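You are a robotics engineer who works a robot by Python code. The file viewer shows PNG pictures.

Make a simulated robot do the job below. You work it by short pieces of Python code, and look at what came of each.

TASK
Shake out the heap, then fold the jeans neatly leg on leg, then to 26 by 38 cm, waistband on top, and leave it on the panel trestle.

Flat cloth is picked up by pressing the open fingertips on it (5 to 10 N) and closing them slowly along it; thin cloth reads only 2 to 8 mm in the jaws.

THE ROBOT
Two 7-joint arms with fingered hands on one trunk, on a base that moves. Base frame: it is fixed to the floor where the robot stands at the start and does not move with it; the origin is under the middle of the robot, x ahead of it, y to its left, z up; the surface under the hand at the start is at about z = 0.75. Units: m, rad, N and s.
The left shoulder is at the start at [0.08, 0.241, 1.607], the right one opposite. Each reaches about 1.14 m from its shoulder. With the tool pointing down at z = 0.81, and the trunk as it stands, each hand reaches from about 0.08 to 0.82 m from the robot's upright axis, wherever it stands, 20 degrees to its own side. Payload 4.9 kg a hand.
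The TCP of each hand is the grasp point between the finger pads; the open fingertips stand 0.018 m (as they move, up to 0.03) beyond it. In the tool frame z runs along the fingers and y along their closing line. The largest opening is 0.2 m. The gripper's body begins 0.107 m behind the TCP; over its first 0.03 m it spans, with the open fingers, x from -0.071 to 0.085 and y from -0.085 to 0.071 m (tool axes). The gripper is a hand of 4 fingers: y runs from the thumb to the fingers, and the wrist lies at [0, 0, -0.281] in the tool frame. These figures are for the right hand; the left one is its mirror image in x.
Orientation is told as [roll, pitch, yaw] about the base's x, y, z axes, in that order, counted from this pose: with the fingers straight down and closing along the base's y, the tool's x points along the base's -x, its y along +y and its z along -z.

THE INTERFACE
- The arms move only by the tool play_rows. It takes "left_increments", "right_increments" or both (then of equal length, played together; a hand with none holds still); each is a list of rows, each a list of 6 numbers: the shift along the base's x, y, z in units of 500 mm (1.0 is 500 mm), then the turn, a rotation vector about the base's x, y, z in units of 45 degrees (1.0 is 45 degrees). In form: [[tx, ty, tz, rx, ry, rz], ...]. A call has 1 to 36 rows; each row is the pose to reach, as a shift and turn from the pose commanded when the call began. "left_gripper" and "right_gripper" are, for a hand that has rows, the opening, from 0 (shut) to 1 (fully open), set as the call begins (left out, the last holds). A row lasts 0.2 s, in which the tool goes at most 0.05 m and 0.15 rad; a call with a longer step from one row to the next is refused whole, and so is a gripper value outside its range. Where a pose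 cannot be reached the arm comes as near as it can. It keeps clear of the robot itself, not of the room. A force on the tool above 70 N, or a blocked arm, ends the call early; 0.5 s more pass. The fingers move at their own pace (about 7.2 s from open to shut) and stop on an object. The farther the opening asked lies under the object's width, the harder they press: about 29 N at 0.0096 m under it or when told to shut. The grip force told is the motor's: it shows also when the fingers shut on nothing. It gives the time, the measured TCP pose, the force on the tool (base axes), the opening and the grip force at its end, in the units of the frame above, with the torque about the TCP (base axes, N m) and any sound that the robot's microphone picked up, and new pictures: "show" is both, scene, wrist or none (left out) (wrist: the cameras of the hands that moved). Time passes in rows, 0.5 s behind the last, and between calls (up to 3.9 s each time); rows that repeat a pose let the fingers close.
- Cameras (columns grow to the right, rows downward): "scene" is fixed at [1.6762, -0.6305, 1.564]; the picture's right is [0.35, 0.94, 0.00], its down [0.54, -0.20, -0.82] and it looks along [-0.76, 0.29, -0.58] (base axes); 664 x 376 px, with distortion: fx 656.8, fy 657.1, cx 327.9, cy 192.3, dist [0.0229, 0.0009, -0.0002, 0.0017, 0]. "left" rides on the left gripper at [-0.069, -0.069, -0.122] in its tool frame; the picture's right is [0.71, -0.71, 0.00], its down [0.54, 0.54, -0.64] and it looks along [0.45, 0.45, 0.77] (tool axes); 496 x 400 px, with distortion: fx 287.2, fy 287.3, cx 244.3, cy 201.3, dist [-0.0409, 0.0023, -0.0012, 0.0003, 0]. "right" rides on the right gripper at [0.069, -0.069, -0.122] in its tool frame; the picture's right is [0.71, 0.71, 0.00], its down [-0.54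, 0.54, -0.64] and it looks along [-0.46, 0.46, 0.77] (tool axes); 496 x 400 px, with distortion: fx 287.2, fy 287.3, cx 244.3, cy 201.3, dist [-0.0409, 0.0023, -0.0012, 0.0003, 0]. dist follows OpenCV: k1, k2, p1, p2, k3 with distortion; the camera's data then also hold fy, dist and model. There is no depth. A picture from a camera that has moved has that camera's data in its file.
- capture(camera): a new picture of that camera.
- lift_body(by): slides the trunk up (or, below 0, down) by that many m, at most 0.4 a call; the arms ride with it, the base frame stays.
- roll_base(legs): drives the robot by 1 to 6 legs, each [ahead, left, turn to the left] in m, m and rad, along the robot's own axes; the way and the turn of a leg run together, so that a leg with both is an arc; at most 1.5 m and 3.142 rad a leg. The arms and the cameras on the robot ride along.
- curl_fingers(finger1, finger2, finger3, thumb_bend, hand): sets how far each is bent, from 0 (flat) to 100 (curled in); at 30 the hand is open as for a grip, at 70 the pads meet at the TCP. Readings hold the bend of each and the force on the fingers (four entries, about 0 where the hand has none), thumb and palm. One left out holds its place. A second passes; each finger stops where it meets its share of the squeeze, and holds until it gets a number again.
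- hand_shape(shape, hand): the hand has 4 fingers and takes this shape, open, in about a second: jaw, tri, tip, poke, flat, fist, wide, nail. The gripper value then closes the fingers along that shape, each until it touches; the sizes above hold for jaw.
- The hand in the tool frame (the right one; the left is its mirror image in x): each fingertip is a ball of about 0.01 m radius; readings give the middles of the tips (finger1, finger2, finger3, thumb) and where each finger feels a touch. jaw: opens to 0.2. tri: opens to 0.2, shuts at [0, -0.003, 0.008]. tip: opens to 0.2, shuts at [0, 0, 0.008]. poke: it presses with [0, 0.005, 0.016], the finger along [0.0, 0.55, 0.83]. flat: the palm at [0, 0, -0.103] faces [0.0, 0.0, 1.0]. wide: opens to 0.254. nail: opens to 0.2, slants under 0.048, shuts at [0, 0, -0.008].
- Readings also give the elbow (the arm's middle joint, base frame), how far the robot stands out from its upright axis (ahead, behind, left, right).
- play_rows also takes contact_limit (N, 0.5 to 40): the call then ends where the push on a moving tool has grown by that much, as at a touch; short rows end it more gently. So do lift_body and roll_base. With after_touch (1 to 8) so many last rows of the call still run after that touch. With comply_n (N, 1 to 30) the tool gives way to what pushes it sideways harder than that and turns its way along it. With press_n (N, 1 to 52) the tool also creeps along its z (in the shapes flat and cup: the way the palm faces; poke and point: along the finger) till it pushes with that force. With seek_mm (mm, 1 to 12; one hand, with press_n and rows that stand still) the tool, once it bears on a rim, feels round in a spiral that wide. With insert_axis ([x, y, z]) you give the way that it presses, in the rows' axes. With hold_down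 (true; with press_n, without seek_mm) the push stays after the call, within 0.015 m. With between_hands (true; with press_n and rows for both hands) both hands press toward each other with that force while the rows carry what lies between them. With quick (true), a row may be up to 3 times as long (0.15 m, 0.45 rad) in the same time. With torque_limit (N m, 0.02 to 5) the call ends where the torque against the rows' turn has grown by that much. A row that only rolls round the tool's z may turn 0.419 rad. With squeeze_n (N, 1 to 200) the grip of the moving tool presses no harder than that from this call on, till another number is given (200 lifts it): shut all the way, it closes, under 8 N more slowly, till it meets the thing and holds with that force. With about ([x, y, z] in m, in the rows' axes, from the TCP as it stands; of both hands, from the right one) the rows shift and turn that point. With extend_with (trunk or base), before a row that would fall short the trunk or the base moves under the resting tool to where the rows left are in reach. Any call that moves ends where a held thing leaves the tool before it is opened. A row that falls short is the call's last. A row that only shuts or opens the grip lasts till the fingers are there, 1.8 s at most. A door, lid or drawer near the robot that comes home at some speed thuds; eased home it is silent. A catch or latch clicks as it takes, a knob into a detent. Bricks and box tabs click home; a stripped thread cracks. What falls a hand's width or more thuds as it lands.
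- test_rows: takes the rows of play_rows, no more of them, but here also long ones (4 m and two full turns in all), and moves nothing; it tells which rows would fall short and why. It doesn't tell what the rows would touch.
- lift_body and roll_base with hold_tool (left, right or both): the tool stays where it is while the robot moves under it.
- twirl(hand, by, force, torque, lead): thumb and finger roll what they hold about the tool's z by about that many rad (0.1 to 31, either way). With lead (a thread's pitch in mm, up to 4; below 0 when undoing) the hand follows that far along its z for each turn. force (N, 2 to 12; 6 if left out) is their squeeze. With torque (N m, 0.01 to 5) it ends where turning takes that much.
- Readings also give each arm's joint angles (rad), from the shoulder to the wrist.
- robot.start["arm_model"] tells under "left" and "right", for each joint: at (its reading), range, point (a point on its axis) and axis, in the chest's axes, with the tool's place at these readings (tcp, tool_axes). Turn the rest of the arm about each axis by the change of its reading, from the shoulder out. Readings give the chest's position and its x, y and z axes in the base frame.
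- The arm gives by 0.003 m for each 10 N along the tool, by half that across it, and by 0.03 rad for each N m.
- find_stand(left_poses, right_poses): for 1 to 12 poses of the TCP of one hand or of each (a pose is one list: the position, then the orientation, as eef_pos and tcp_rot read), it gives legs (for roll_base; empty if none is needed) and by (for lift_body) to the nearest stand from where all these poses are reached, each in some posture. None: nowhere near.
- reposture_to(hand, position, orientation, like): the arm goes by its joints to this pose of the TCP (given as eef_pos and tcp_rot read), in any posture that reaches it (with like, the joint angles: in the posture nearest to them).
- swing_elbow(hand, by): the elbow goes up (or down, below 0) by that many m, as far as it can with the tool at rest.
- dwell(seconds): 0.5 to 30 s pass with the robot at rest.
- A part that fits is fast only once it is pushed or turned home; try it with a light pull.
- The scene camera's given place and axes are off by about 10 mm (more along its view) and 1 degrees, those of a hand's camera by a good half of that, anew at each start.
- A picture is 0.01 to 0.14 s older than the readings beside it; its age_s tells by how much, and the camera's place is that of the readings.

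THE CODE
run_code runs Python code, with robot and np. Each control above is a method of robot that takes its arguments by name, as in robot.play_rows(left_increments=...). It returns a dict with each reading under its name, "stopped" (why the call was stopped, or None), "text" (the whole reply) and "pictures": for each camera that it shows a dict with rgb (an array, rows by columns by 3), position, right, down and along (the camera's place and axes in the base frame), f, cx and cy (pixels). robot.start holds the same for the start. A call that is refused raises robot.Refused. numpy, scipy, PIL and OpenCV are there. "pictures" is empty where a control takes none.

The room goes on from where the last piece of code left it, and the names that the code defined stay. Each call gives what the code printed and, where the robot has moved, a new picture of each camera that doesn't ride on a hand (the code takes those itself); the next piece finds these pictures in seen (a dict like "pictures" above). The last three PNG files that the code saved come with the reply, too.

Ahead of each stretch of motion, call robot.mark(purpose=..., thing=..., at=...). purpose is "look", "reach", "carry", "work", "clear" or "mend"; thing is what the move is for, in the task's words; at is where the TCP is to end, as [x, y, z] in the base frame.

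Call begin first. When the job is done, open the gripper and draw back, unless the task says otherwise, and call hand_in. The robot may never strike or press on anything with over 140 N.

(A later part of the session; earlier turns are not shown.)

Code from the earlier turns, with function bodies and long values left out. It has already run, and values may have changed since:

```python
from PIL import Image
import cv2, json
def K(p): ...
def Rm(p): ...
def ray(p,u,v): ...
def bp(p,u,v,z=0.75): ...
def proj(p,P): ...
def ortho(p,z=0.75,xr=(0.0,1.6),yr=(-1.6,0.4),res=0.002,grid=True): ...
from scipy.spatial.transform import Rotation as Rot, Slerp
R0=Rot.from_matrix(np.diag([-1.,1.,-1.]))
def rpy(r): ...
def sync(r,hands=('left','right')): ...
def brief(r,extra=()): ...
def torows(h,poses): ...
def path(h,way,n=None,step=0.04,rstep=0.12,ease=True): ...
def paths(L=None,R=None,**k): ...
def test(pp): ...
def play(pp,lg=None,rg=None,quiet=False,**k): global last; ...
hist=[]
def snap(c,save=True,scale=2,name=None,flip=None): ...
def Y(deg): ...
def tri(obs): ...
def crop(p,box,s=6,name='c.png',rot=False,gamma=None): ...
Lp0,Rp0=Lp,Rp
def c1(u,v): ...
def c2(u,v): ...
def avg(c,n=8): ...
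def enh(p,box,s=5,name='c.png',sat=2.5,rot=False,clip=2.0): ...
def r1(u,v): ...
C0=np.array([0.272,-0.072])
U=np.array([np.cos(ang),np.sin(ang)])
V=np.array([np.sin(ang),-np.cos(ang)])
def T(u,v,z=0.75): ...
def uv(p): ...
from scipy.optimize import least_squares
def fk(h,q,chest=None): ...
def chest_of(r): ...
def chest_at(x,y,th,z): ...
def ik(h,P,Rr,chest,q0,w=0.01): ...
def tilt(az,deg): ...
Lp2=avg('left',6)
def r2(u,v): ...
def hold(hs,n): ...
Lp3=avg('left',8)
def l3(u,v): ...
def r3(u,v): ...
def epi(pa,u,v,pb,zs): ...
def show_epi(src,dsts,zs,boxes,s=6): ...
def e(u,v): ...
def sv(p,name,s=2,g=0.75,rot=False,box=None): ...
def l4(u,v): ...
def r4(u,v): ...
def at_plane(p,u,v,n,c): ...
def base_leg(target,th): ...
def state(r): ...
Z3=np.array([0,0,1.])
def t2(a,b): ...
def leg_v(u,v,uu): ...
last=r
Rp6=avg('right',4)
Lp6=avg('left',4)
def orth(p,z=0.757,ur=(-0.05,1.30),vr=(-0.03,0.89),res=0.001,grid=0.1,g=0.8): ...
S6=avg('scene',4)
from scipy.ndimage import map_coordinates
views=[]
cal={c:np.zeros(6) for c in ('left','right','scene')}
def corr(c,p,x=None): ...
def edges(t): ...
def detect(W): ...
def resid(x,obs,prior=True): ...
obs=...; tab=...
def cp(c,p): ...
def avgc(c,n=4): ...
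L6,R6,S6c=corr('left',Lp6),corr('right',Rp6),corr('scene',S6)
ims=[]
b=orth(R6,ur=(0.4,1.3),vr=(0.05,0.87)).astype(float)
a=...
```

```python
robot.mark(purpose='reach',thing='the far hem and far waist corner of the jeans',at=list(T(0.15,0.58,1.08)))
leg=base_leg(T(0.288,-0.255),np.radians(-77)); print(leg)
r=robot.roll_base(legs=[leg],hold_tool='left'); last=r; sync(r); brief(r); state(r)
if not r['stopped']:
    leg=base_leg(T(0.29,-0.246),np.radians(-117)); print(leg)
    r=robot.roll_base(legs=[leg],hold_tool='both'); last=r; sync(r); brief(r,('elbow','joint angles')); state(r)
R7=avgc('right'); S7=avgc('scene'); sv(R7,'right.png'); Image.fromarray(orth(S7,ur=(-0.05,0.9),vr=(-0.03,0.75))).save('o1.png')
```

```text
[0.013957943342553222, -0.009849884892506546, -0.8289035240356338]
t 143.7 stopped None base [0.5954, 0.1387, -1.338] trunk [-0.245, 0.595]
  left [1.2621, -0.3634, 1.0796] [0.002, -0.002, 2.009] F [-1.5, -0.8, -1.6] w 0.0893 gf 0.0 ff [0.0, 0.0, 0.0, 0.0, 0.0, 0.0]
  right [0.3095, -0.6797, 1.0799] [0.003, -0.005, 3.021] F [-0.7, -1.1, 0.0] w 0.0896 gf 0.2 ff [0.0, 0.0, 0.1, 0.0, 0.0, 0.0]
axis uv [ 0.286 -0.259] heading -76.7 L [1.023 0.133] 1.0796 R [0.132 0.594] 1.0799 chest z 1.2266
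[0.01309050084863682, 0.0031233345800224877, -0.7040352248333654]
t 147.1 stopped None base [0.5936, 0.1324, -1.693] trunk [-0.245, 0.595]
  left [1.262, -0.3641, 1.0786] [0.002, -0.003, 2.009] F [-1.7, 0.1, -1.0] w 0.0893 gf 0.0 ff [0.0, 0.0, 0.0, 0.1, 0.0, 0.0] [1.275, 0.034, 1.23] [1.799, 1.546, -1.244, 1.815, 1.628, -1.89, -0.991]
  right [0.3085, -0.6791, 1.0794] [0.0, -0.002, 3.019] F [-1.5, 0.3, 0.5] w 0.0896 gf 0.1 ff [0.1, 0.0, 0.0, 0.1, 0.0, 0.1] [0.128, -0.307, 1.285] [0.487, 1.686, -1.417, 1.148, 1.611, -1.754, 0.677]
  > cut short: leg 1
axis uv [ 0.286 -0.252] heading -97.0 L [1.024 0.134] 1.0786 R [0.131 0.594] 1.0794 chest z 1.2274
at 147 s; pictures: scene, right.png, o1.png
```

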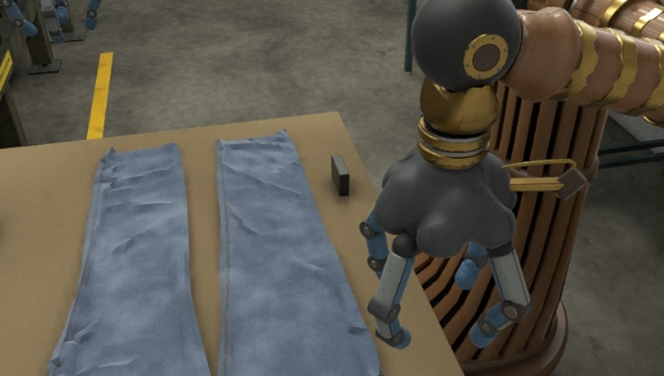

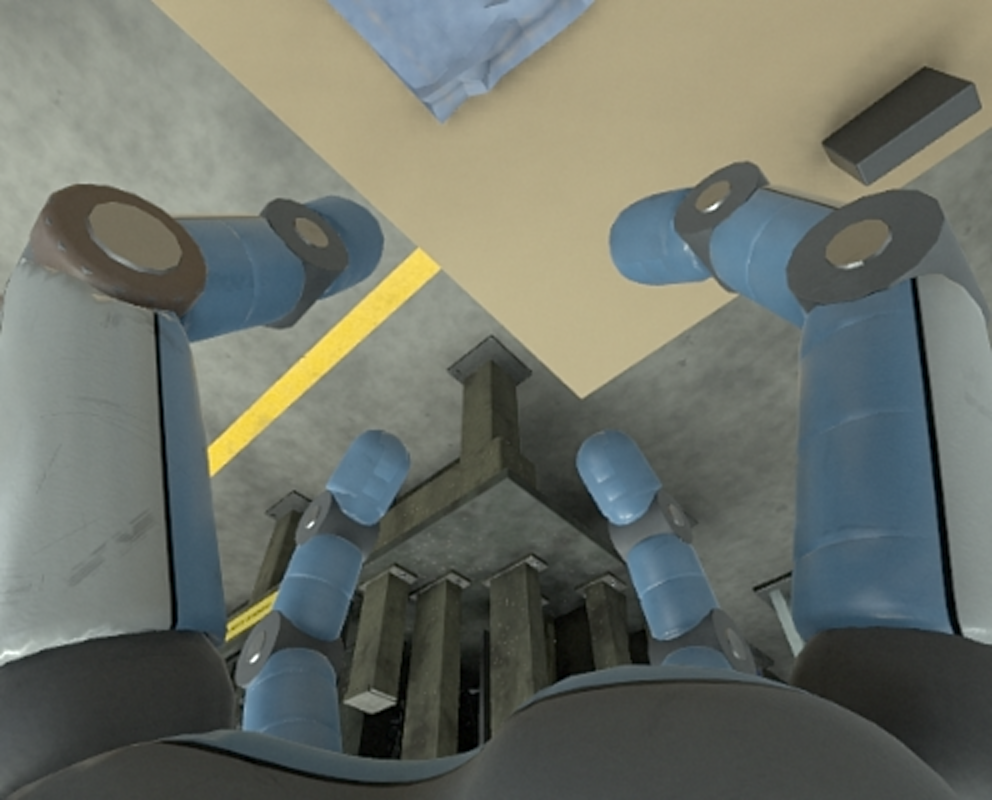

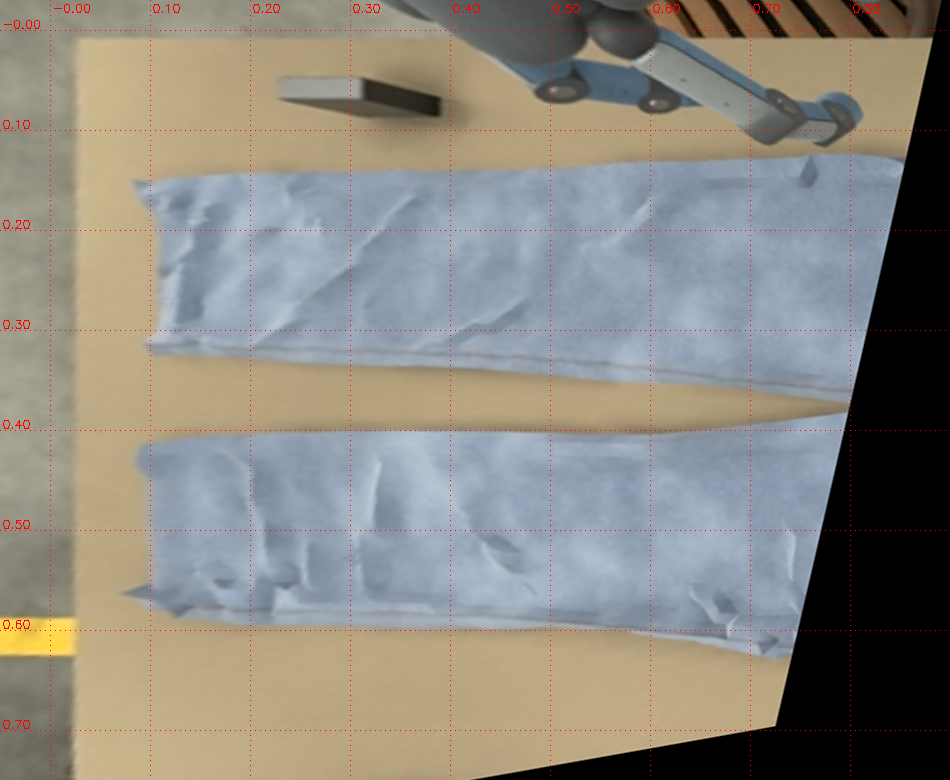

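```python
Image.fromarray(orth(R7,ur=(0.0,0.4),vr=(0.4,0.7),res=0.0004,grid=0.05)).save('o1.png')
X,e=tri([(R7,442/2-0.25,122/2-0.25),(S7,112.3,145.5)]); print(uv(X),X[2],e)
def plan_fold(PL,QL,PR,QR,n=16,hL=0.15,hR=0.15,tl=45):
    L=[];R=[]
    for t in np.linspace(0,1,n+1)[1:]:
        c=(1-np.cos(np.pi*t))/2
        for out,P_,Q_,hh,yaw,t0 in ((L,PL,QL,hL,-324,tilt(-60,6)),(R,PR,QR,hR,-234,tilt(-95,0))):
            p=P_+(Q_-P_)*c+Z3*hh*np.sin(np.pi*t)
            rr=Slerp([0,1],Rot.concatenate([t0*Y(yaw),tilt(-99,tl)*Y(yaw)]))(min(1,t*1.2))
            out.append((p,rr))
    return {'left':L,'right':R}
PL,QL,PR,QR=T(1.08,0.54,0.775),T(1.08,0.225,0.80),T(0.135,0.55,0.775),T(0.135,0.17,0.80)
x,y,_=last['robot x, y, heading']
for hd in (-107,-112,-117):
  for cz0,cz1 in ((1.13,1.13),(1.13,1.28),(1.2,1.2)):
    pf=plan_fold(PL,QL,PR,QR); o=[]
    for h,P0,R0_ in (('left',PL,tilt(-60,6)*Y(-324)),('right',PR,Y(-234))):
        q=np.array([1.2,1.4,-1.5,0.6,1.5,-1.4,-2.4]) if h=='left' else np.array([0.4,1.4,-1.5,1.1,1.5,-1.5,1.5])
        q,e0,_,_=ik(h,P0,R0_,chest_at(x,y,np.radians(hd),cz0),q); q0=q.copy(); em=0
        for i,(P_,R_) in enumerate(pf[h]):
            q,e1,e2,el=ik(h,P_,R_,chest_at(x,y,np.radians(hd),cz0+(cz1-cz0)*min(1,i/5)),q); em=max(em,e1+0.1*e2)
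        o.append(f'{h} e0 {e0:.3f} j4 {q0[3]:.2f} j7 {q0[6]:.2f} em {em:.3f} qend {q.round(2)} el {uv(el).round(2)} {el[2]:.2f}')
    print(hd,cz0,cz1); print('  '+'\n  '.join(o))
```

```text
[0.10266338 0.56571607] 0.7771790644826063 [array([-5.3, -5. ]), array([-4.4,  0.3])]
-107 1.13 1.13
  left e0 0.000 j4 0.41 j7 -2.83 em 0.022 qend [ 1.82  0.58 -0.57  1.82  0.97 -1.73 -2.95] el [ 0.79 -0.15] 0.77
  right e0 0.000 j4 1.13 j7 1.50 em 0.099 qend [ 0.51  1.28 -1.98  2.52  0.42 -1.96  2.64] el [-0.18  0.15] 0.99
-107 1.13 1.28
  left e0 0.000 j4 0.41 j7 -2.83 em 0.065 qend [ 1.82  0.46 -0.67  1.69  0.79 -1.57 -2.95] el [ 0.75 -0.14] 0.89
  right e0 0.000 j4 1.13 j7 1.50 em 0.036 qend [ 1.36  0.79 -2.52  2.51 -0.3  -1.53  1.99] el [-0.25 -0.17] 0.94
-107 1.2 1.2
  left e0 0.002 j4 0.19 j7 -2.94 em 0.043 qend [ 1.82  0.52 -0.61  1.78  0.88 -1.67 -2.95] el [ 0.77 -0.15] 0.83
  right e0 0.000 j4 1.08 j7 1.47 em 0.078 qend [ 1.59  0.48 -2.52  2.52 -0.37 -1.64  1.6 ] el [-0.14 -0.21] 0.79
-112 1.13 1.13
  left e0 0.000 j4 0.55 j7 -2.78 em 0.036 qend [ 1.82  0.56 -0.42  1.82  0.92 -1.81 -2.95] el [ 0.78 -0.11] 0.77
  right e0 0.000 j4 1.02 j7 1.44 em 0.084 qend [ 0.56  1.09 -1.89  2.52  0.29 -1.96  2.35] el [-0.21  0.07] 0.91
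-112 1.13 1.28
  left e0 0.000 j4 0.55 j7 -2.78 em 0.078 qend [ 1.82  0.43 -0.52  1.71  0.74 -1.63 -2.95] el [ 0.73 -0.11] 0.89
  right e0 0.000 j4 1.02 j7 1.44 em 0.020 qend [ 0.99  0.94 -2.39  2.47 -0.19 -1.58  2.23] el [-0.28 -0.09] 0.99
-112 1.2 1.2
  left e0 0.000 j4 0.40 j7 -2.86 em 0.057 qend [ 1.82  0.49 -0.46  1.79  0.83 -1.74 -2.95] el [ 0.75 -0.11] 0.82
  right e0 0.000 j4 0.96 j7 1.41 em 0.062 qend [ 1.62  0.41 -2.52  2.52 -0.32 -1.62  1.47] el [-0.11 -0.25] 0.78
-117 1.13 1.13
  left e0 0.000 j4 0.62 j7 -2.77 em 0.050 qend [ 1.82  0.56 -0.28  1.83  0.87 -1.88 -2.95] el [ 0.76 -0.07] 0.77
  right e0 0.000 j4 0.88 j7 1.36 em 0.068 qend [ 0.64  0.76 -1.78  2.52  0.09 -1.96  1.91] el [-0.19 -0.04] 0.80
-117 1.13 1.28
  left e0 0.000 j4 0.62 j7 -2.77 em 0.091 qend [ 1.82  0.41 -0.38  1.72  0.69 -1.68 -2.95] el [ 0.71 -0.07] 0.89
  right e0 0.000 j4 0.88 j7 1.36 em 0.003 qend [ 0.64  1.16 -2.35  2.44 -0.06 -1.59  2.53] el [-0.27 -0.  ] 1.08
-117 1.2 1.2
  left e0 0.000 j4 0.50 j7 -2.83 em 0.071 qend [ 1.82  0.48 -0.32  1.79  0.79 -1.8  -2.95] el [ 0.73 -0.07] 0.82
  right e0 0.000 j4 0.81 j7 1.33 em 0.046 qend [ 1.62  0.35 -2.52  2.52 -0.27 -1.6   1.37] el [-0.09 -0.27] 0.77
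at 147 s; pictures: o1.png
```

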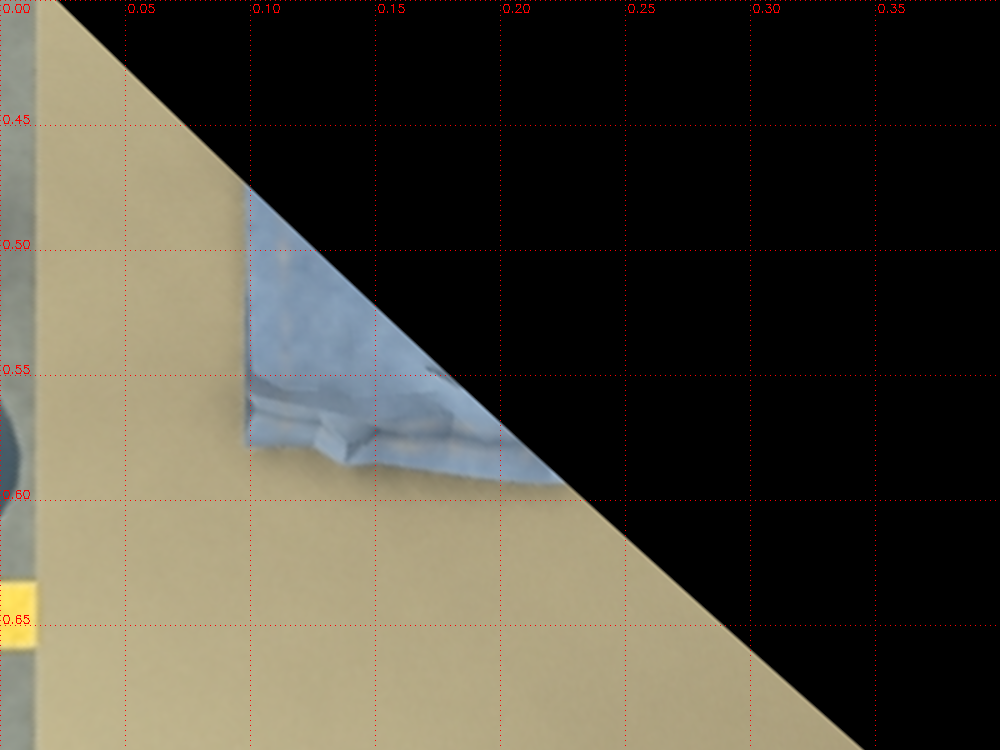

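```python
def plan_fold(PL,QL,PR,QR,n=16,hL=0.15,hR=0.15,tl=20,tr=20):
    L=[];R=[]
    for t in np.linspace(0,1,n+1)[1:]:
        c=(1-np.cos(np.pi*t))/2
        for out,P_,Q_,hh,yaw,t0,t1 in ((L,PL,QL,hL,-234,tilt(-60,6),tilt(-99,tl)),(R,PR,QR,hR,-144,tilt(-95,0),tilt(-99,tr))):
            p=P_+(Q_-P_)*c+Z3*hh*np.sin(np.pi*t)
            rr=Slerp([0,1],Rot.concatenate([t0*Y(yaw),t1*Y(yaw)]))(min(1,t*1.2))
            out.append((p,rr))
    return {'left':L,'right':R}
for hd in (-107,-110,-113):
  for cz0,tl in ((1.15,10),(1.15,20),(1.2,10),(1.2,20)):
    pf=plan_fold(PL,QL,PR,QR,tl=tl,tr=tl); o=[]
    for h,P0,R0_ in (('left',PL,tilt(-60,6)*Y(-234)),('right',PR,Y(-144))):
        q=np.array([1.2,1.4,-1.5,0.6,1.5,-1.4,-1.2]) if h=='left' else np.array([0.4,1.4,-1.5,1.1,1.5,-1.5,0])
        ch=chest_at(x,y,np.radians(hd),cz0)
        q,e0,_,_=ik(h,P0,R0_,ch,q); q0=q.copy(); em=0
        for i,(P_,R_) in enumerate(pf[h]):
            q,e1,e2,el=ik(h,P_,R_,ch,q); em=max(em,e1+0.1*e2)
        o.append(f'{h} e0 {e0:.3f} j4 {q0[3]:.2f} em {em:.3f} qend {q.round(2)} el {uv(el).round(2)} {el[2]:.2f}')
    print(hd,cz0,tl); print('  '+'\n  '.join(o))
```

```text
-107 1.15 10
  left e0 0.000 j4 0.36 em 0.000 qend [ 1.82  0.93 -0.98  1.63  0.94 -1.92 -1.2 ] el [ 0.89 -0.15] 0.90
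  right e0 0.000 j4 1.12 em 0.000 qend [ 0.76  1.41 -1.74  2.5   1.17 -1.6   0.82] el [-0.28  0.1 ] 1.08
-107 1.15 20
  left e0 0.000 j4 0.36 em 0.000 qend [ 1.82  0.79 -0.81  1.7   0.88 -1.89 -1.3 ] el [ 0.86 -0.15] 0.85
  right e0 0.000 j4 1.12 em 0.027 qend [ 0.78  1.03 -1.64  2.52  0.86 -1.96  0.63] el [-0.24  0.05] 0.92
-107 1.2 10
  left e0 0.002 j4 0.19 em 0.000 qend [ 1.82  0.85 -0.98  1.6   0.85 -1.87 -1.26] el [ 0.87 -0.15] 0.92
  right e0 0.000 j4 1.08 em 0.000 qend [ 0.77  1.35 -1.86  2.46  1.04 -1.57  0.8 ] el [-0.28  0.09] 1.09
-107 1.2 20
  left e0 0.002 j4 0.19 em 0.000 qend [ 1.82  0.71 -0.81  1.67  0.8  -1.84 -1.37] el [ 0.83 -0.15] 0.88
  right e0 0.000 j4 1.08 em 0.018 qend [ 0.92  0.85 -1.78  2.52  0.61 -1.96  0.46] el [-0.23 -0.01] 0.90
-110 1.15 10
  left e0 0.000 j4 0.47 em 0.017 qend [ 1.82  0.88 -0.86  1.6   0.85 -1.96 -1.27] el [ 0.87 -0.12] 0.88
  right e0 0.000 j4 1.05 em 0.000 qend [ 0.7   1.41 -1.73  2.46  1.18 -1.59  0.79] el [-0.28  0.09] 1.08
-110 1.15 20
  left e0 0.000 j4 0.47 em 0.004 qend [ 1.82  0.74 -0.69  1.7   0.81 -1.95 -1.37] el [ 0.84 -0.12] 0.84
  right e0 0.000 j4 1.05 em 0.018 qend [ 0.74  1.01 -1.63  2.52  0.84 -1.96  0.6 ] el [-0.24  0.04] 0.91
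-110 1.2 10
  left e0 0.000 j4 0.31 em 0.004 qend [ 1.82  0.78 -0.84  1.6   0.75 -1.94 -1.34] el [ 0.85 -0.12] 0.90
  right e0 0.000 j4 1.01 em 0.000 qend [ 0.71  1.35 -1.84  2.43  1.05 -1.56  0.77] el [-0.28  0.08] 1.09
-110 1.2 20
  left e0 0.000 j4 0.31 em 0.000 qend [ 1.82  0.67 -0.69  1.67  0.74 -1.89 -1.44] el [ 0.81 -0.12] 0.87
  right e0 0.000 j4 1.01 em 0.009 qend [ 0.78  1.15 -1.86  2.52  0.75 -1.74  0.71] el [-0.27  0.04] 1.01
-113 1.15 10
  left e0 0.000 j4 0.54 em 0.041 qend [ 1.82  0.84 -0.76  1.56  0.76 -1.96 -1.36] el [ 0.86 -0.09] 0.87
  right e0 0.000 j4 0.98 em 0.000 qend [ 0.64  1.42 -1.72  2.43  1.19 -1.59  0.77] el [-0.28  0.08] 1.08
-113 1.15 20
  left e0 0.000 j4 0.54 em 0.024 qend [ 1.82  0.71 -0.59  1.68  0.74 -1.96 -1.44] el [ 0.82 -0.1 ] 0.83
  right e0 0.000 j4 0.98 em 0.009 qend [ 0.67  1.21 -1.7   2.52  0.91 -1.78  0.73] el [-0.27  0.05] 0.99
-113 1.2 10
  left e0 0.000 j4 0.42 em 0.026 qend [ 1.82  0.74 -0.72  1.58  0.67 -1.96 -1.42] el [ 0.83 -0.09] 0.89
  right e0 0.000 j4 0.93 em 0.000 qend [ 0.65  1.35 -1.83  2.4   1.06 -1.55  0.75] el [-0.28  0.07] 1.10
-113 1.2 20
  left e0 0.000 j4 0.42 em 0.007 qend [ 1.82  0.64 -0.58  1.66  0.68 -1.93 -1.51] el [ 0.8 -0.1] 0.86
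  right e0 0.000 j4 0.93 em 0.000 qend [ 0.66  1.35 -1.91  2.5   0.82 -1.57  0.85] el [-0.28  0.06] 1.09
at 147 s; pictures: none, as the robot has not moved
```

```python
robot.mark(purpose='reach',thing='the far waist corner and far hem corner of the jeans',at=list(T(1.08,0.54,0.775)))
leg=base_leg(T(0.29,-0.246),np.radians(-111)); print(leg)
r=robot.roll_base(legs=[leg],hold_tool='right'); last=r; sync(r); state(r); print(r['stopped'])
RLp=tilt(-60,6)*Y(-234); RRp=Y(-144)
pp=paths(L=[(T(1.07,0.53,0.96),RLp)],R=[(T(0.135,0.55,0.96),RRp)]); test(pp)
r=play(pp,lg=0.3,rg=0.3,quiet=True)
r=robot.lift_body(by=-0.09); last=r; sync(r); brief(r,('joint angles',)); state(r)
L8=avgc('left'); R8=avgc('right'); sv(L8,'left.png'); sv(R8,'right.png')
Image.fromarray(np.hstack([orth(R8,ur=(0.03,0.28),vr=(0.42,0.67),res=0.0004,grid=0.05),orth(L8,ur=(0.95,1.20),vr=(0.42,0.67),res=0.0004,grid=0.05)])).save('o1.png')
```

```text
[0.005805821363374047, 0.004870071553407958, -0.24431546971370577]
axis uv [ 0.294 -0.248] heading -111.0 L [0.911 0.307] 1.0791 R [0.129 0.594] 1.0792 chest z 1.2275
None
every row is in reach
left fingertips at the last pose, as now bent (base frame): [[1.211, -0.72, 0.946], [1.199, -0.797, 0.952], [1.275, -0.809, 0.958], [1.287, -0.732, 0.951]]
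right fingertips at the last pose, as now bent (base frame): [[0.362, -0.604, 0.951], [0.349, -0.68, 0.951], [0.273, -0.668, 0.951], [0.285, -0.591, 0.951]]
t 154.6 stopped None base [0.6008, 0.1271, -1.938] trunk [-0.155, 0.685]
  left [1.2425, -0.7642, 0.8705] [0.01, 0.105, 2.201] F [-1.2, 0.4, -1.0] w 0.0594 gf 0.2 ff [0.0, 0.0, 0.1, 0.0, 0.1, 0.1] [1.312, 1.527, -1.403, 0.834, 1.384, -1.562, -1.066]
  right [0.3167, -0.6359, 0.8699] [0.0, 0.002, -2.515] F [-1.5, -0.1, 0.4] w 0.0594 gf 0.0 ff [0.0, 0.0, 0.0, 0.0, 0.1, 0.1] [0.223, 1.559, -1.503, 1.148, 1.532, -1.623, -0.066]
axis uv [ 0.294 -0.248] heading -111.0 L [1.067 0.532] 0.8705 R [0.132 0.55 ] 0.8699 chest z 1.1347
at 155 s; pictures: scene, left.png, right.png, o1.png
```

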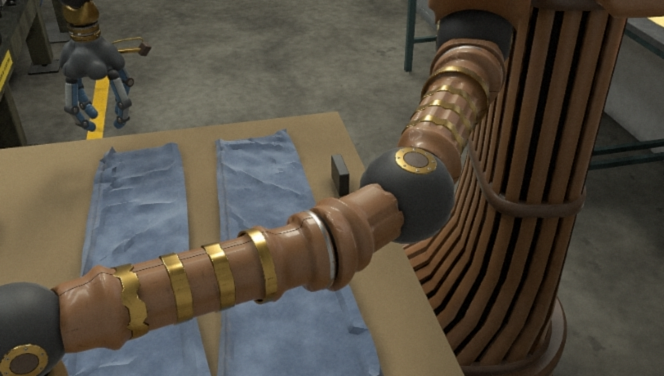

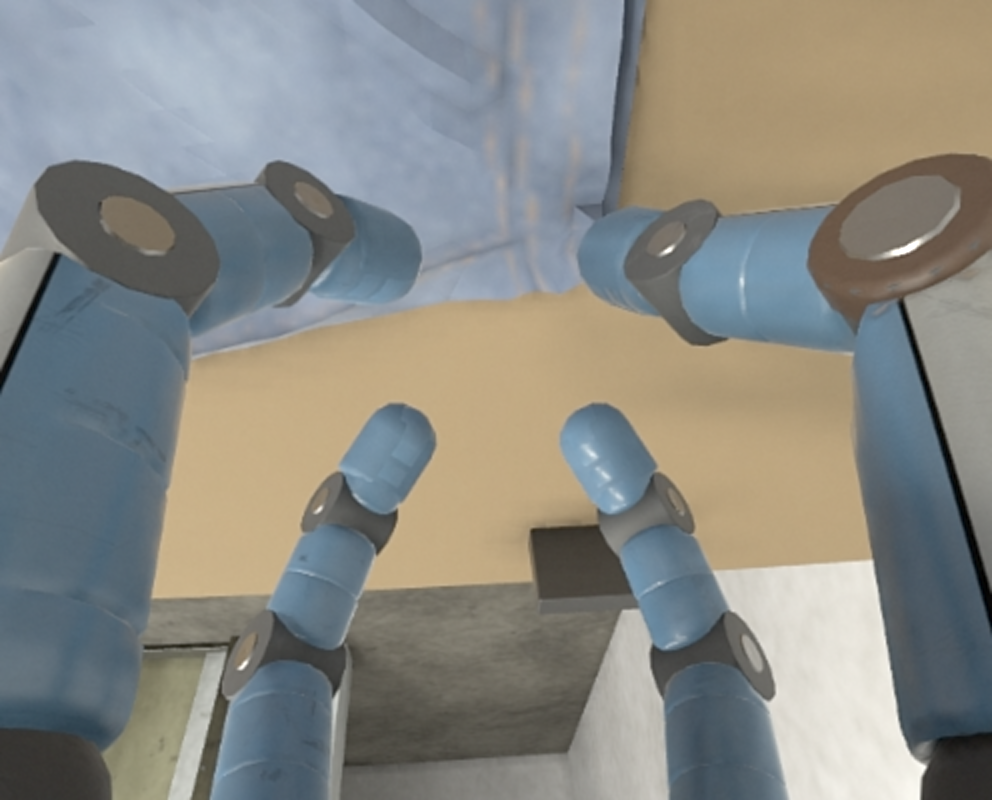

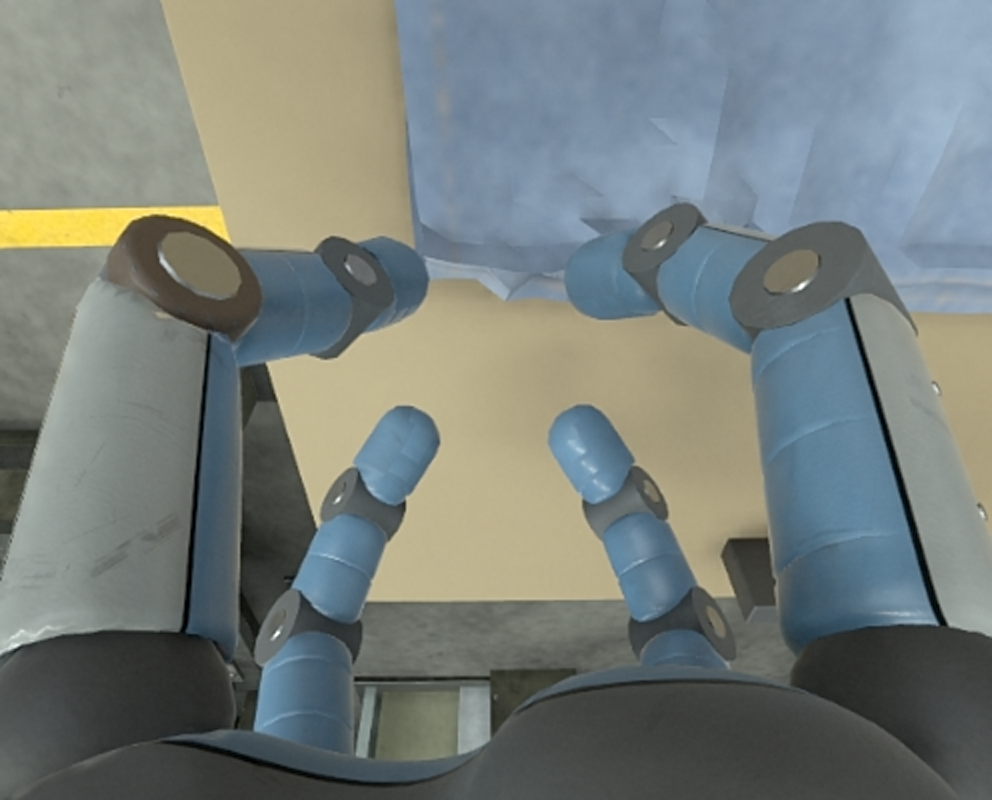

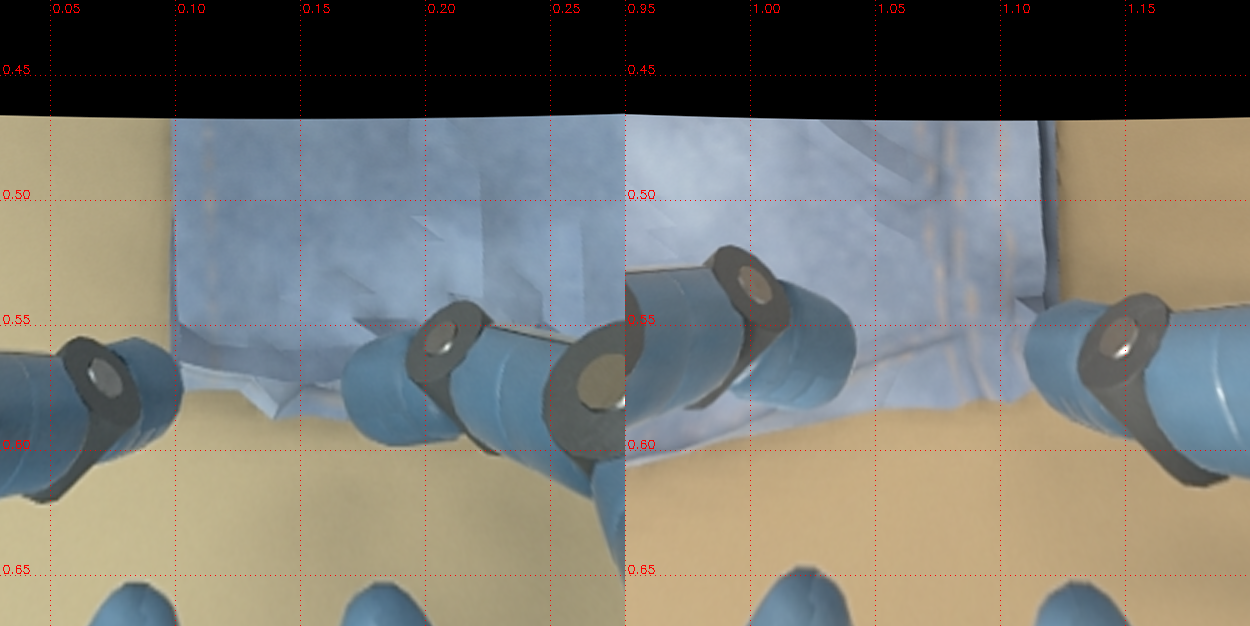

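```python
RLp=tilt(-60,5)*Y(-234)
pp=paths(L=[(T(1.084,0.548,0.83),RLp),(T(1.084,0.548,0.785),RLp)],R=[(T(0.134,0.55,0.83),RRp),(T(0.134,0.55,0.783),RRp)],step=0.025); test(pp)
r=play(pp,quiet=True)
r=play(hold(['left','right'],10),press_n=9); print(r['left_joint angles'],r.get('left_touch'),r.get('right_touch'),r['left_mean force'],r['right_mean force'])
sv(snap('right',False),'right.png',s=3,box=(100,60,400,300));sv(snap('left',False),'left.png',s=3,box=(100,60,400,300))
```

```text
every row is in reach
left fingertips at the last pose, as now bent (base frame): [[1.234, -0.751, 0.773], [1.225, -0.806, 0.777], [1.281, -0.815, 0.78], [1.289, -0.76, 0.776]]
right fingertips at the last pose, as now bent (base frame): [[0.351, -0.613, 0.774], [0.342, -0.668, 0.775], [0.287, -0.659, 0.774], [0.296, -0.605, 0.774]]
t 159.3 stopped None base [0.6008, 0.1271, -1.938] trunk [-0.155, 0.685]
  left [1.2565, -0.7827, 0.7737] [0.009, 0.08, 2.201] F [-1.9, 1.7, 9.5] w 0.0601 gf 0.0 ff [0.0, 0.0, 0.0, 0.1, 0.0, 0.0]
  right [0.3181, -0.6366, 0.7714] [-0.002, 0.003, -2.517] F [-1.0, -0.1, 8.1] w 0.0598 gf 0.0 ff [0.1, 0.0, 0.0, 0.1, 0.0, 0.0]
  > left joints allow a turn about the tool's z of: [1.745, -4.189]
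  > right joints allow a turn about the tool's z of: [3.142, -2.793]
[1.145, 1.435, -1.395, 0.471, 1.339, -1.445, -1.255] None None [-1.72, 1.54, 5.37] [-1.18, -0.19, 6.13]
at 159 s; pictures: scene, right.png, left.png
```

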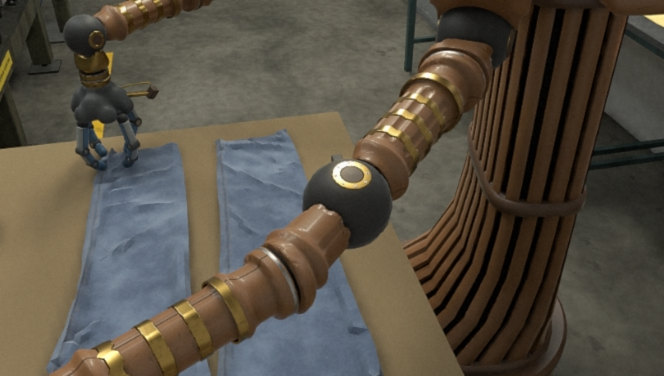

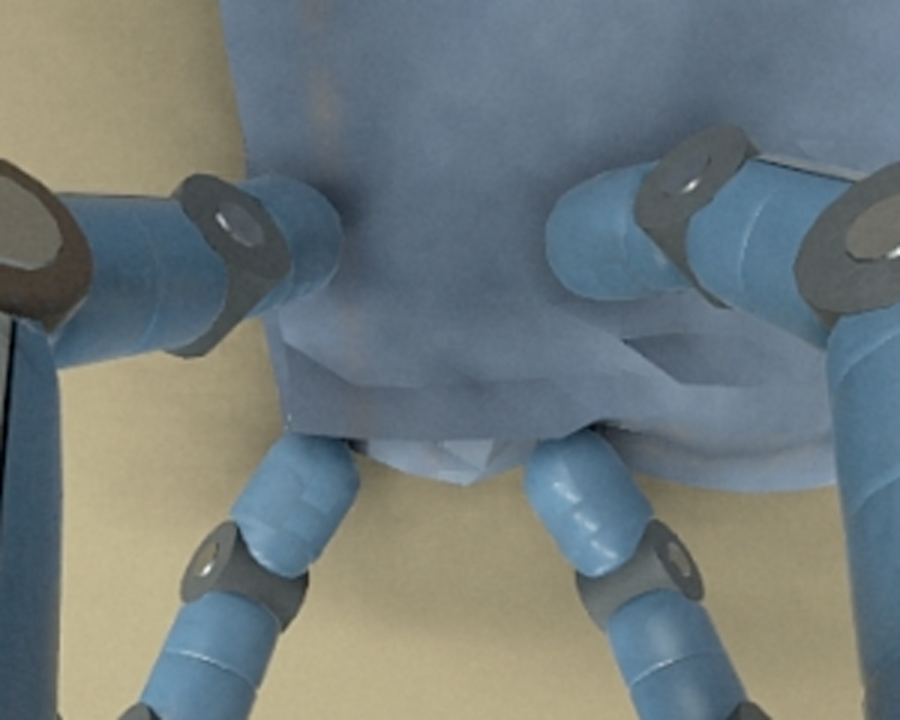

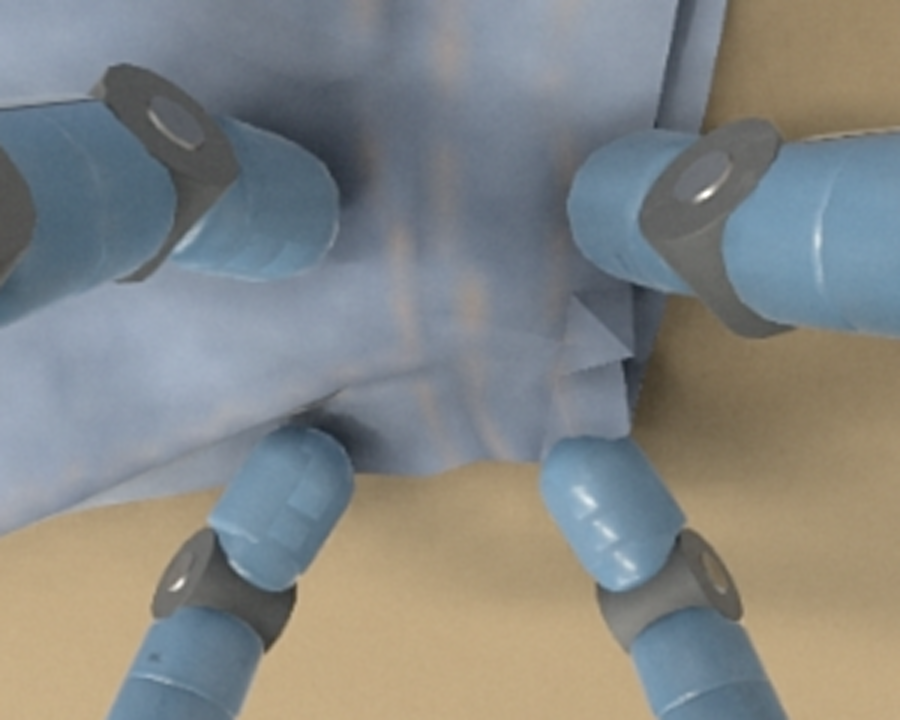

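```python
r=play(hold(['left','right'],11),lg=0.0,rg=0.0,press_n=8); print(r['left_fingertips'],r['right_fingertips'])
sv(snap('right',False),'right.png',s=3,box=(100,40,400,300));sv(snap('left',False),'left.png',s=3,box=(100,40,400,300))
```

```text
t 164.2 stopped None base [0.6008, 0.1271, -1.938] trunk [-0.155, 0.685]
  left [1.2567, -0.7842, 0.7722] [0.01, 0.091, 2.201] F [-1.4, -0.3, 9.0] w 0.0216 gf 29.1 ff [0.0, 0.0, 0.0, 0.0, 0.0, 0.1]
  right [0.3197, -0.6367, 0.771] [0.004, 0.004, -2.515] F [1.8, 1.4, 6.7] w 0.0126 gf 29.2 ff [0.0, 0.0, 0.0, 0.0, 0.0, 0.0]
  > left joints allow a turn about the tool's z of: [1.745, -4.189]
  > right joints allow a turn about the tool's z of: [3.142, -2.793]
[[-0.0228, 0.0, 0.0043], [-0.0057, 0.0044, 0.0051], [0.0046, 0.0002, 0.0058], [-0.0003, -0.0193, 0.0047]] [[0.0146, -0.0004, 0.006], [0.0019, 0.0149, 0.0072], [-0.0129, 0.0014, 0.007], [0.0, -0.0128, 0.0078]]
at 166 s; pictures: scene, right.png, left.png
```

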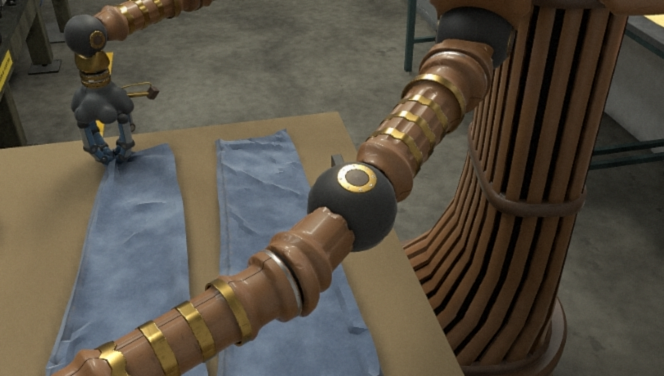

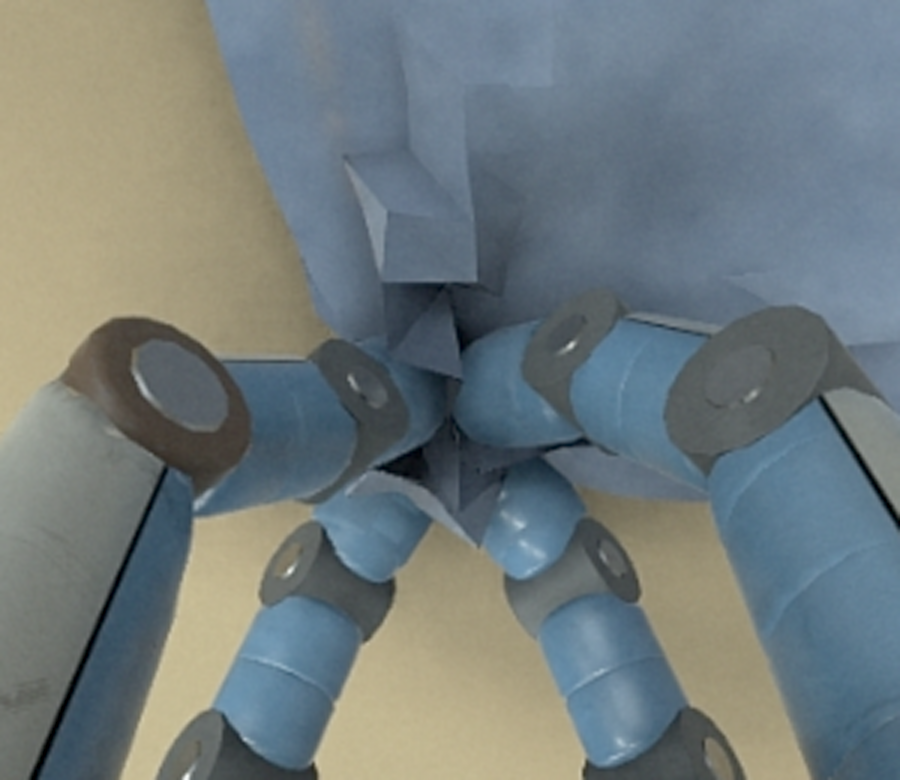

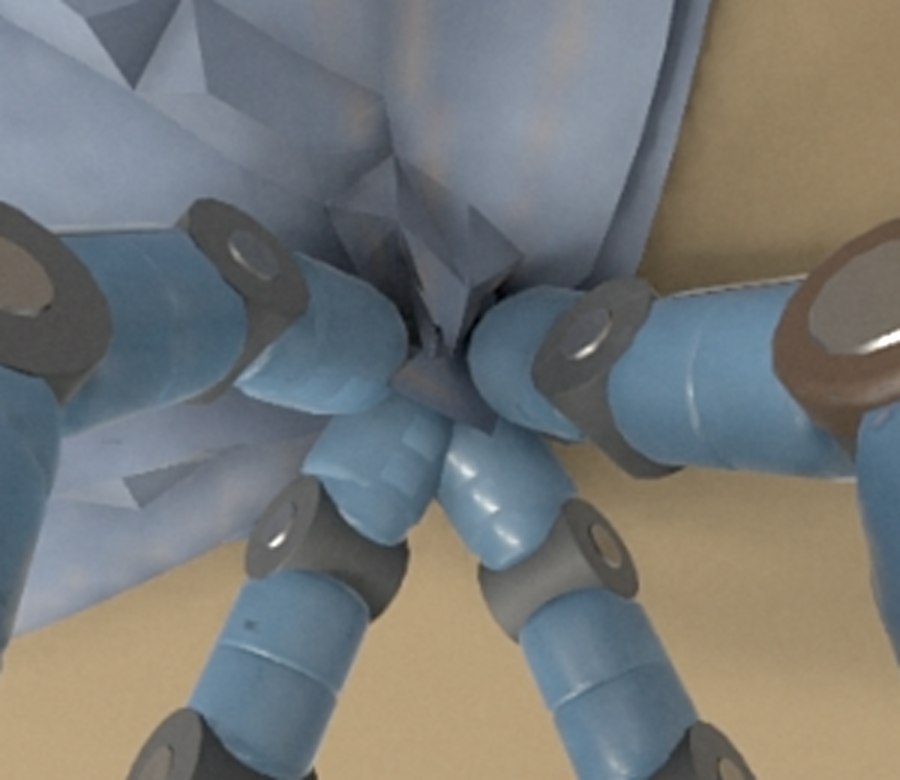

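```python
RL2=tilt(-90,14)*Y(-234); RR2=tilt(-99,14)*Y(-144)
pp=paths(L=[(T(1.083,0.535,0.82),RLp),(T(1.083,0.48,0.875),RL2),(T(1.083,0.42,0.89),RL2)],R=[(T(0.134,0.535,0.82),RRp),(T(0.134,0.47,0.885),RR2),(T(0.134,0.39,0.905),RR2)],step=0.022); test(pp)
robot.mark(purpose='work',thing='fold the jeans leg on leg',at=list(T(1.083,0.23,0.80)))
r=play(pp); state(r)
sv(snap('right',False),'right.png');sv(snap('left',False),'left.png');sv(snap('scene',False),'scene.png')
```

```text
every row is in reach
left fingertips at the last pose, as now bent (base frame): [[1.263, -0.638, 0.877], [1.27, -0.655, 0.879], [1.28, -0.661, 0.881], [1.292, -0.646, 0.878]]
right fingertips at the last pose, as now bent (base frame): [[0.355, -0.471, 0.894], [0.352, -0.491, 0.898], [0.333, -0.488, 0.898], [0.335, -0.47, 0.893]]
t 173.3 stopped None base [0.6008, 0.1272, -1.938] trunk [-0.155, 0.685]
  left [1.2754, -0.6551, 0.8852] [0.143, 0.19, 2.208] F [-4.1, -1.1, -1.7] w 0.0212 gf 29.3 ff [0.1, 0.0, 0.0, 0.0, 0.0, 0.0]
  right [0.3427, -0.4781, 0.9014] [0.171, -0.175, -2.522] F [0.3, -0.4, -0.5] w 0.0126 gf 28.8 ff [0.0, 0.0, 0.0, 0.0, 0.0, 0.1]
  > left joints allow a turn about the tool's z of: [1.92, -4.189]
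  > right joints allow a turn about the tool's z of: [2.618, -3.316]
axis uv [ 0.294 -0.248] heading -111.0 L [1.082 0.419] 0.8852 R [0.133 0.39 ] 0.9014 chest z 1.1371
at 176 s; pictures: scene, right.png, left.png, scene.png
```

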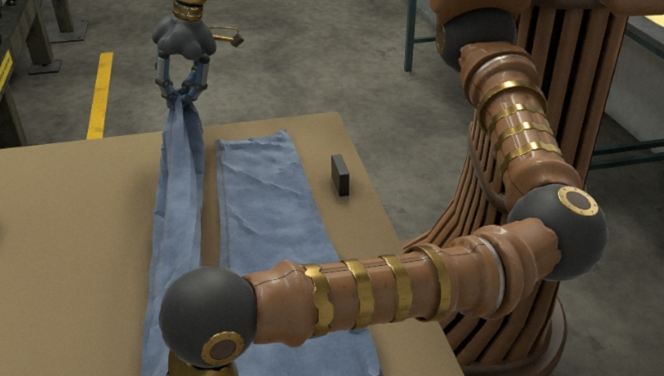

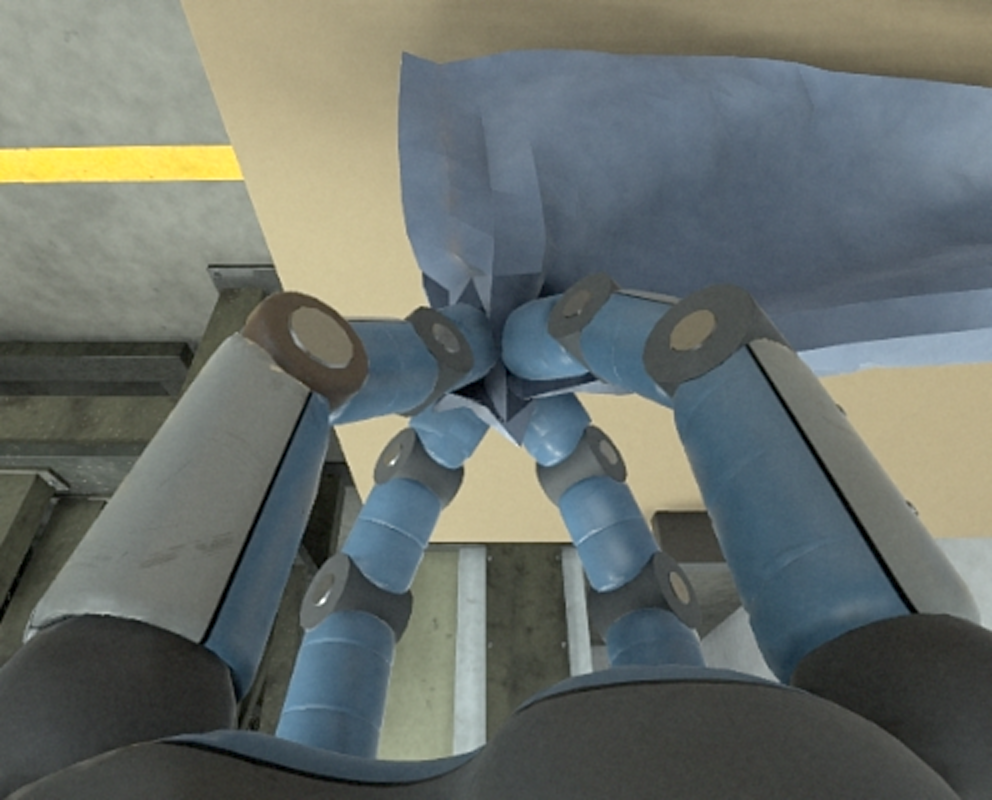

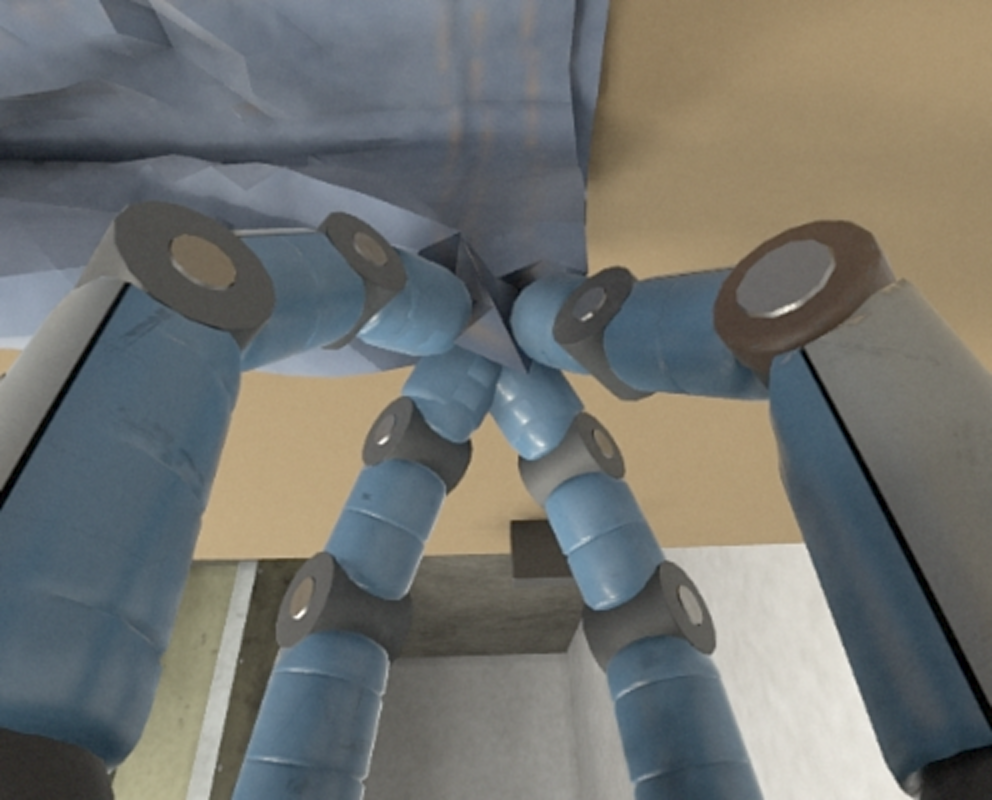

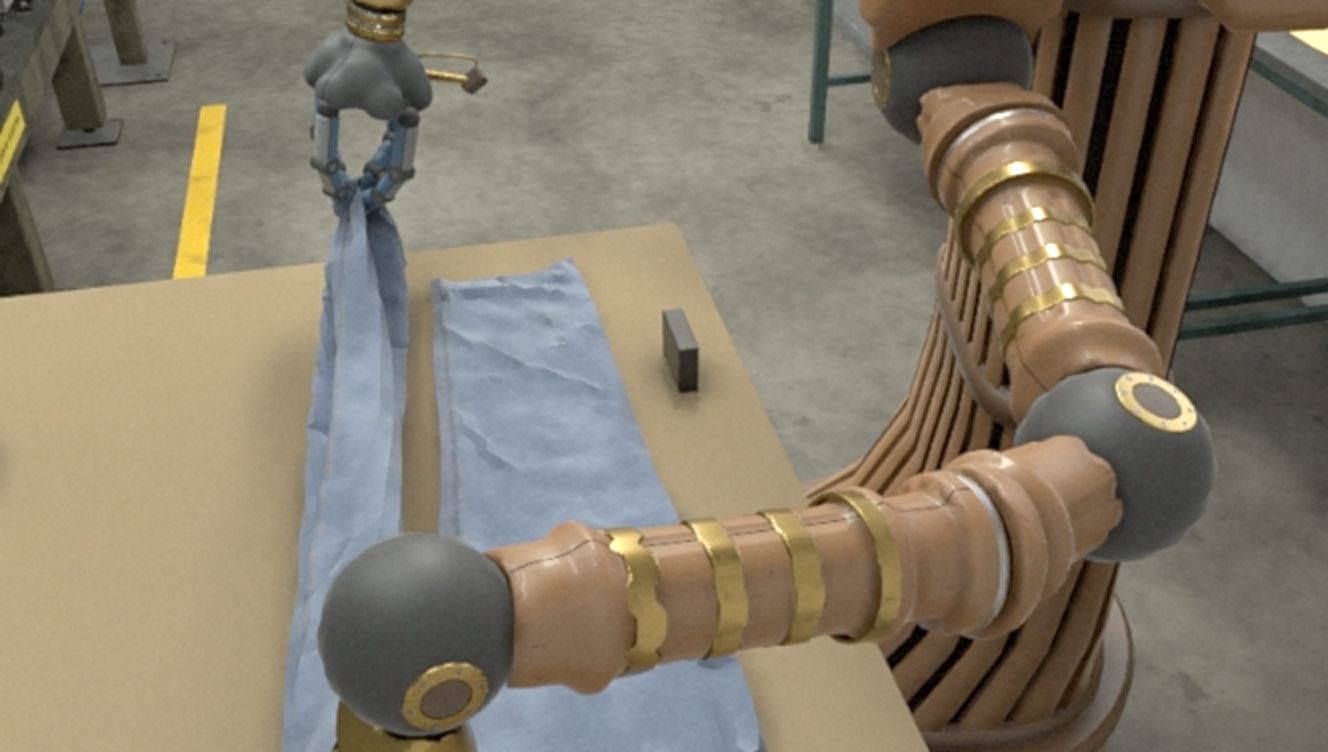

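```python
x,y,hd=last['robot x, y, heading']
leg=base_leg(np.array([x,y])-0.135*V,hd); print(leg)
r=robot.roll_base(legs=[leg]); last=r; sync(r); brief(r,('joint angles',)); state(r)
sv(snap('right',False),'right.png');sv(snap('left',False),'left.png');sv(snap('scene',False),'scene.png')
RL3=tilt(-99,30)*Y(-234); RR3=tilt(-99,30)*Y(-144)
pp=paths(L=[(T(1.083,0.235,0.805),RL3)],R=[(T(0.134,0.17,0.80),RR3)],step=0.02); test(pp)
```

```text
[-0.13203068171282792, -0.0281584638509621, 0.0]
t 177.8 stopped None base [0.6209, 0.2605, -1.935] trunk [-0.155, 0.685]
  left [1.2963, -0.521, 0.8852] [0.147, 0.192, 2.21] F [-2.9, 0.6, -3.4] w 0.0209 gf 28.9 ff [0.0, 0.1, 0.0, 0.1, 0.0, 0.0] [1.695, 1.424, -1.309, 1.328, 1.377, -1.541, -0.99]
  right [0.3642, -0.3436, 0.9007] [0.169, -0.173, -2.52] F [1.3, -0.4, -0.6] w 0.0126 gf 28.7 ff [0.1, 0.0, 0.0, 0.0, 0.0, 0.1] [0.553, 1.557, -1.471, 1.974, 1.367, -1.581, 0.41]
axis uv [ 0.293 -0.383] heading -110.9 L [1.082 0.283] 0.8852 R [0.134 0.254] 0.9007 chest z 1.1371
every row is in reach
left fingertips at the last pose, as now bent (base frame): [[1.293, -0.46, 0.795], [1.298, -0.474, 0.799], [1.309, -0.48, 0.802], [1.32, -0.467, 0.794]]
right fingertips at the last pose, as now bent (base frame): [[0.39, -0.256, 0.791], [0.387, -0.274, 0.799], [0.368, -0.272, 0.8], [0.37, -0.255, 0.79]]
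at 179 s; pictures: scene, right.png, left.png, scene.png
```

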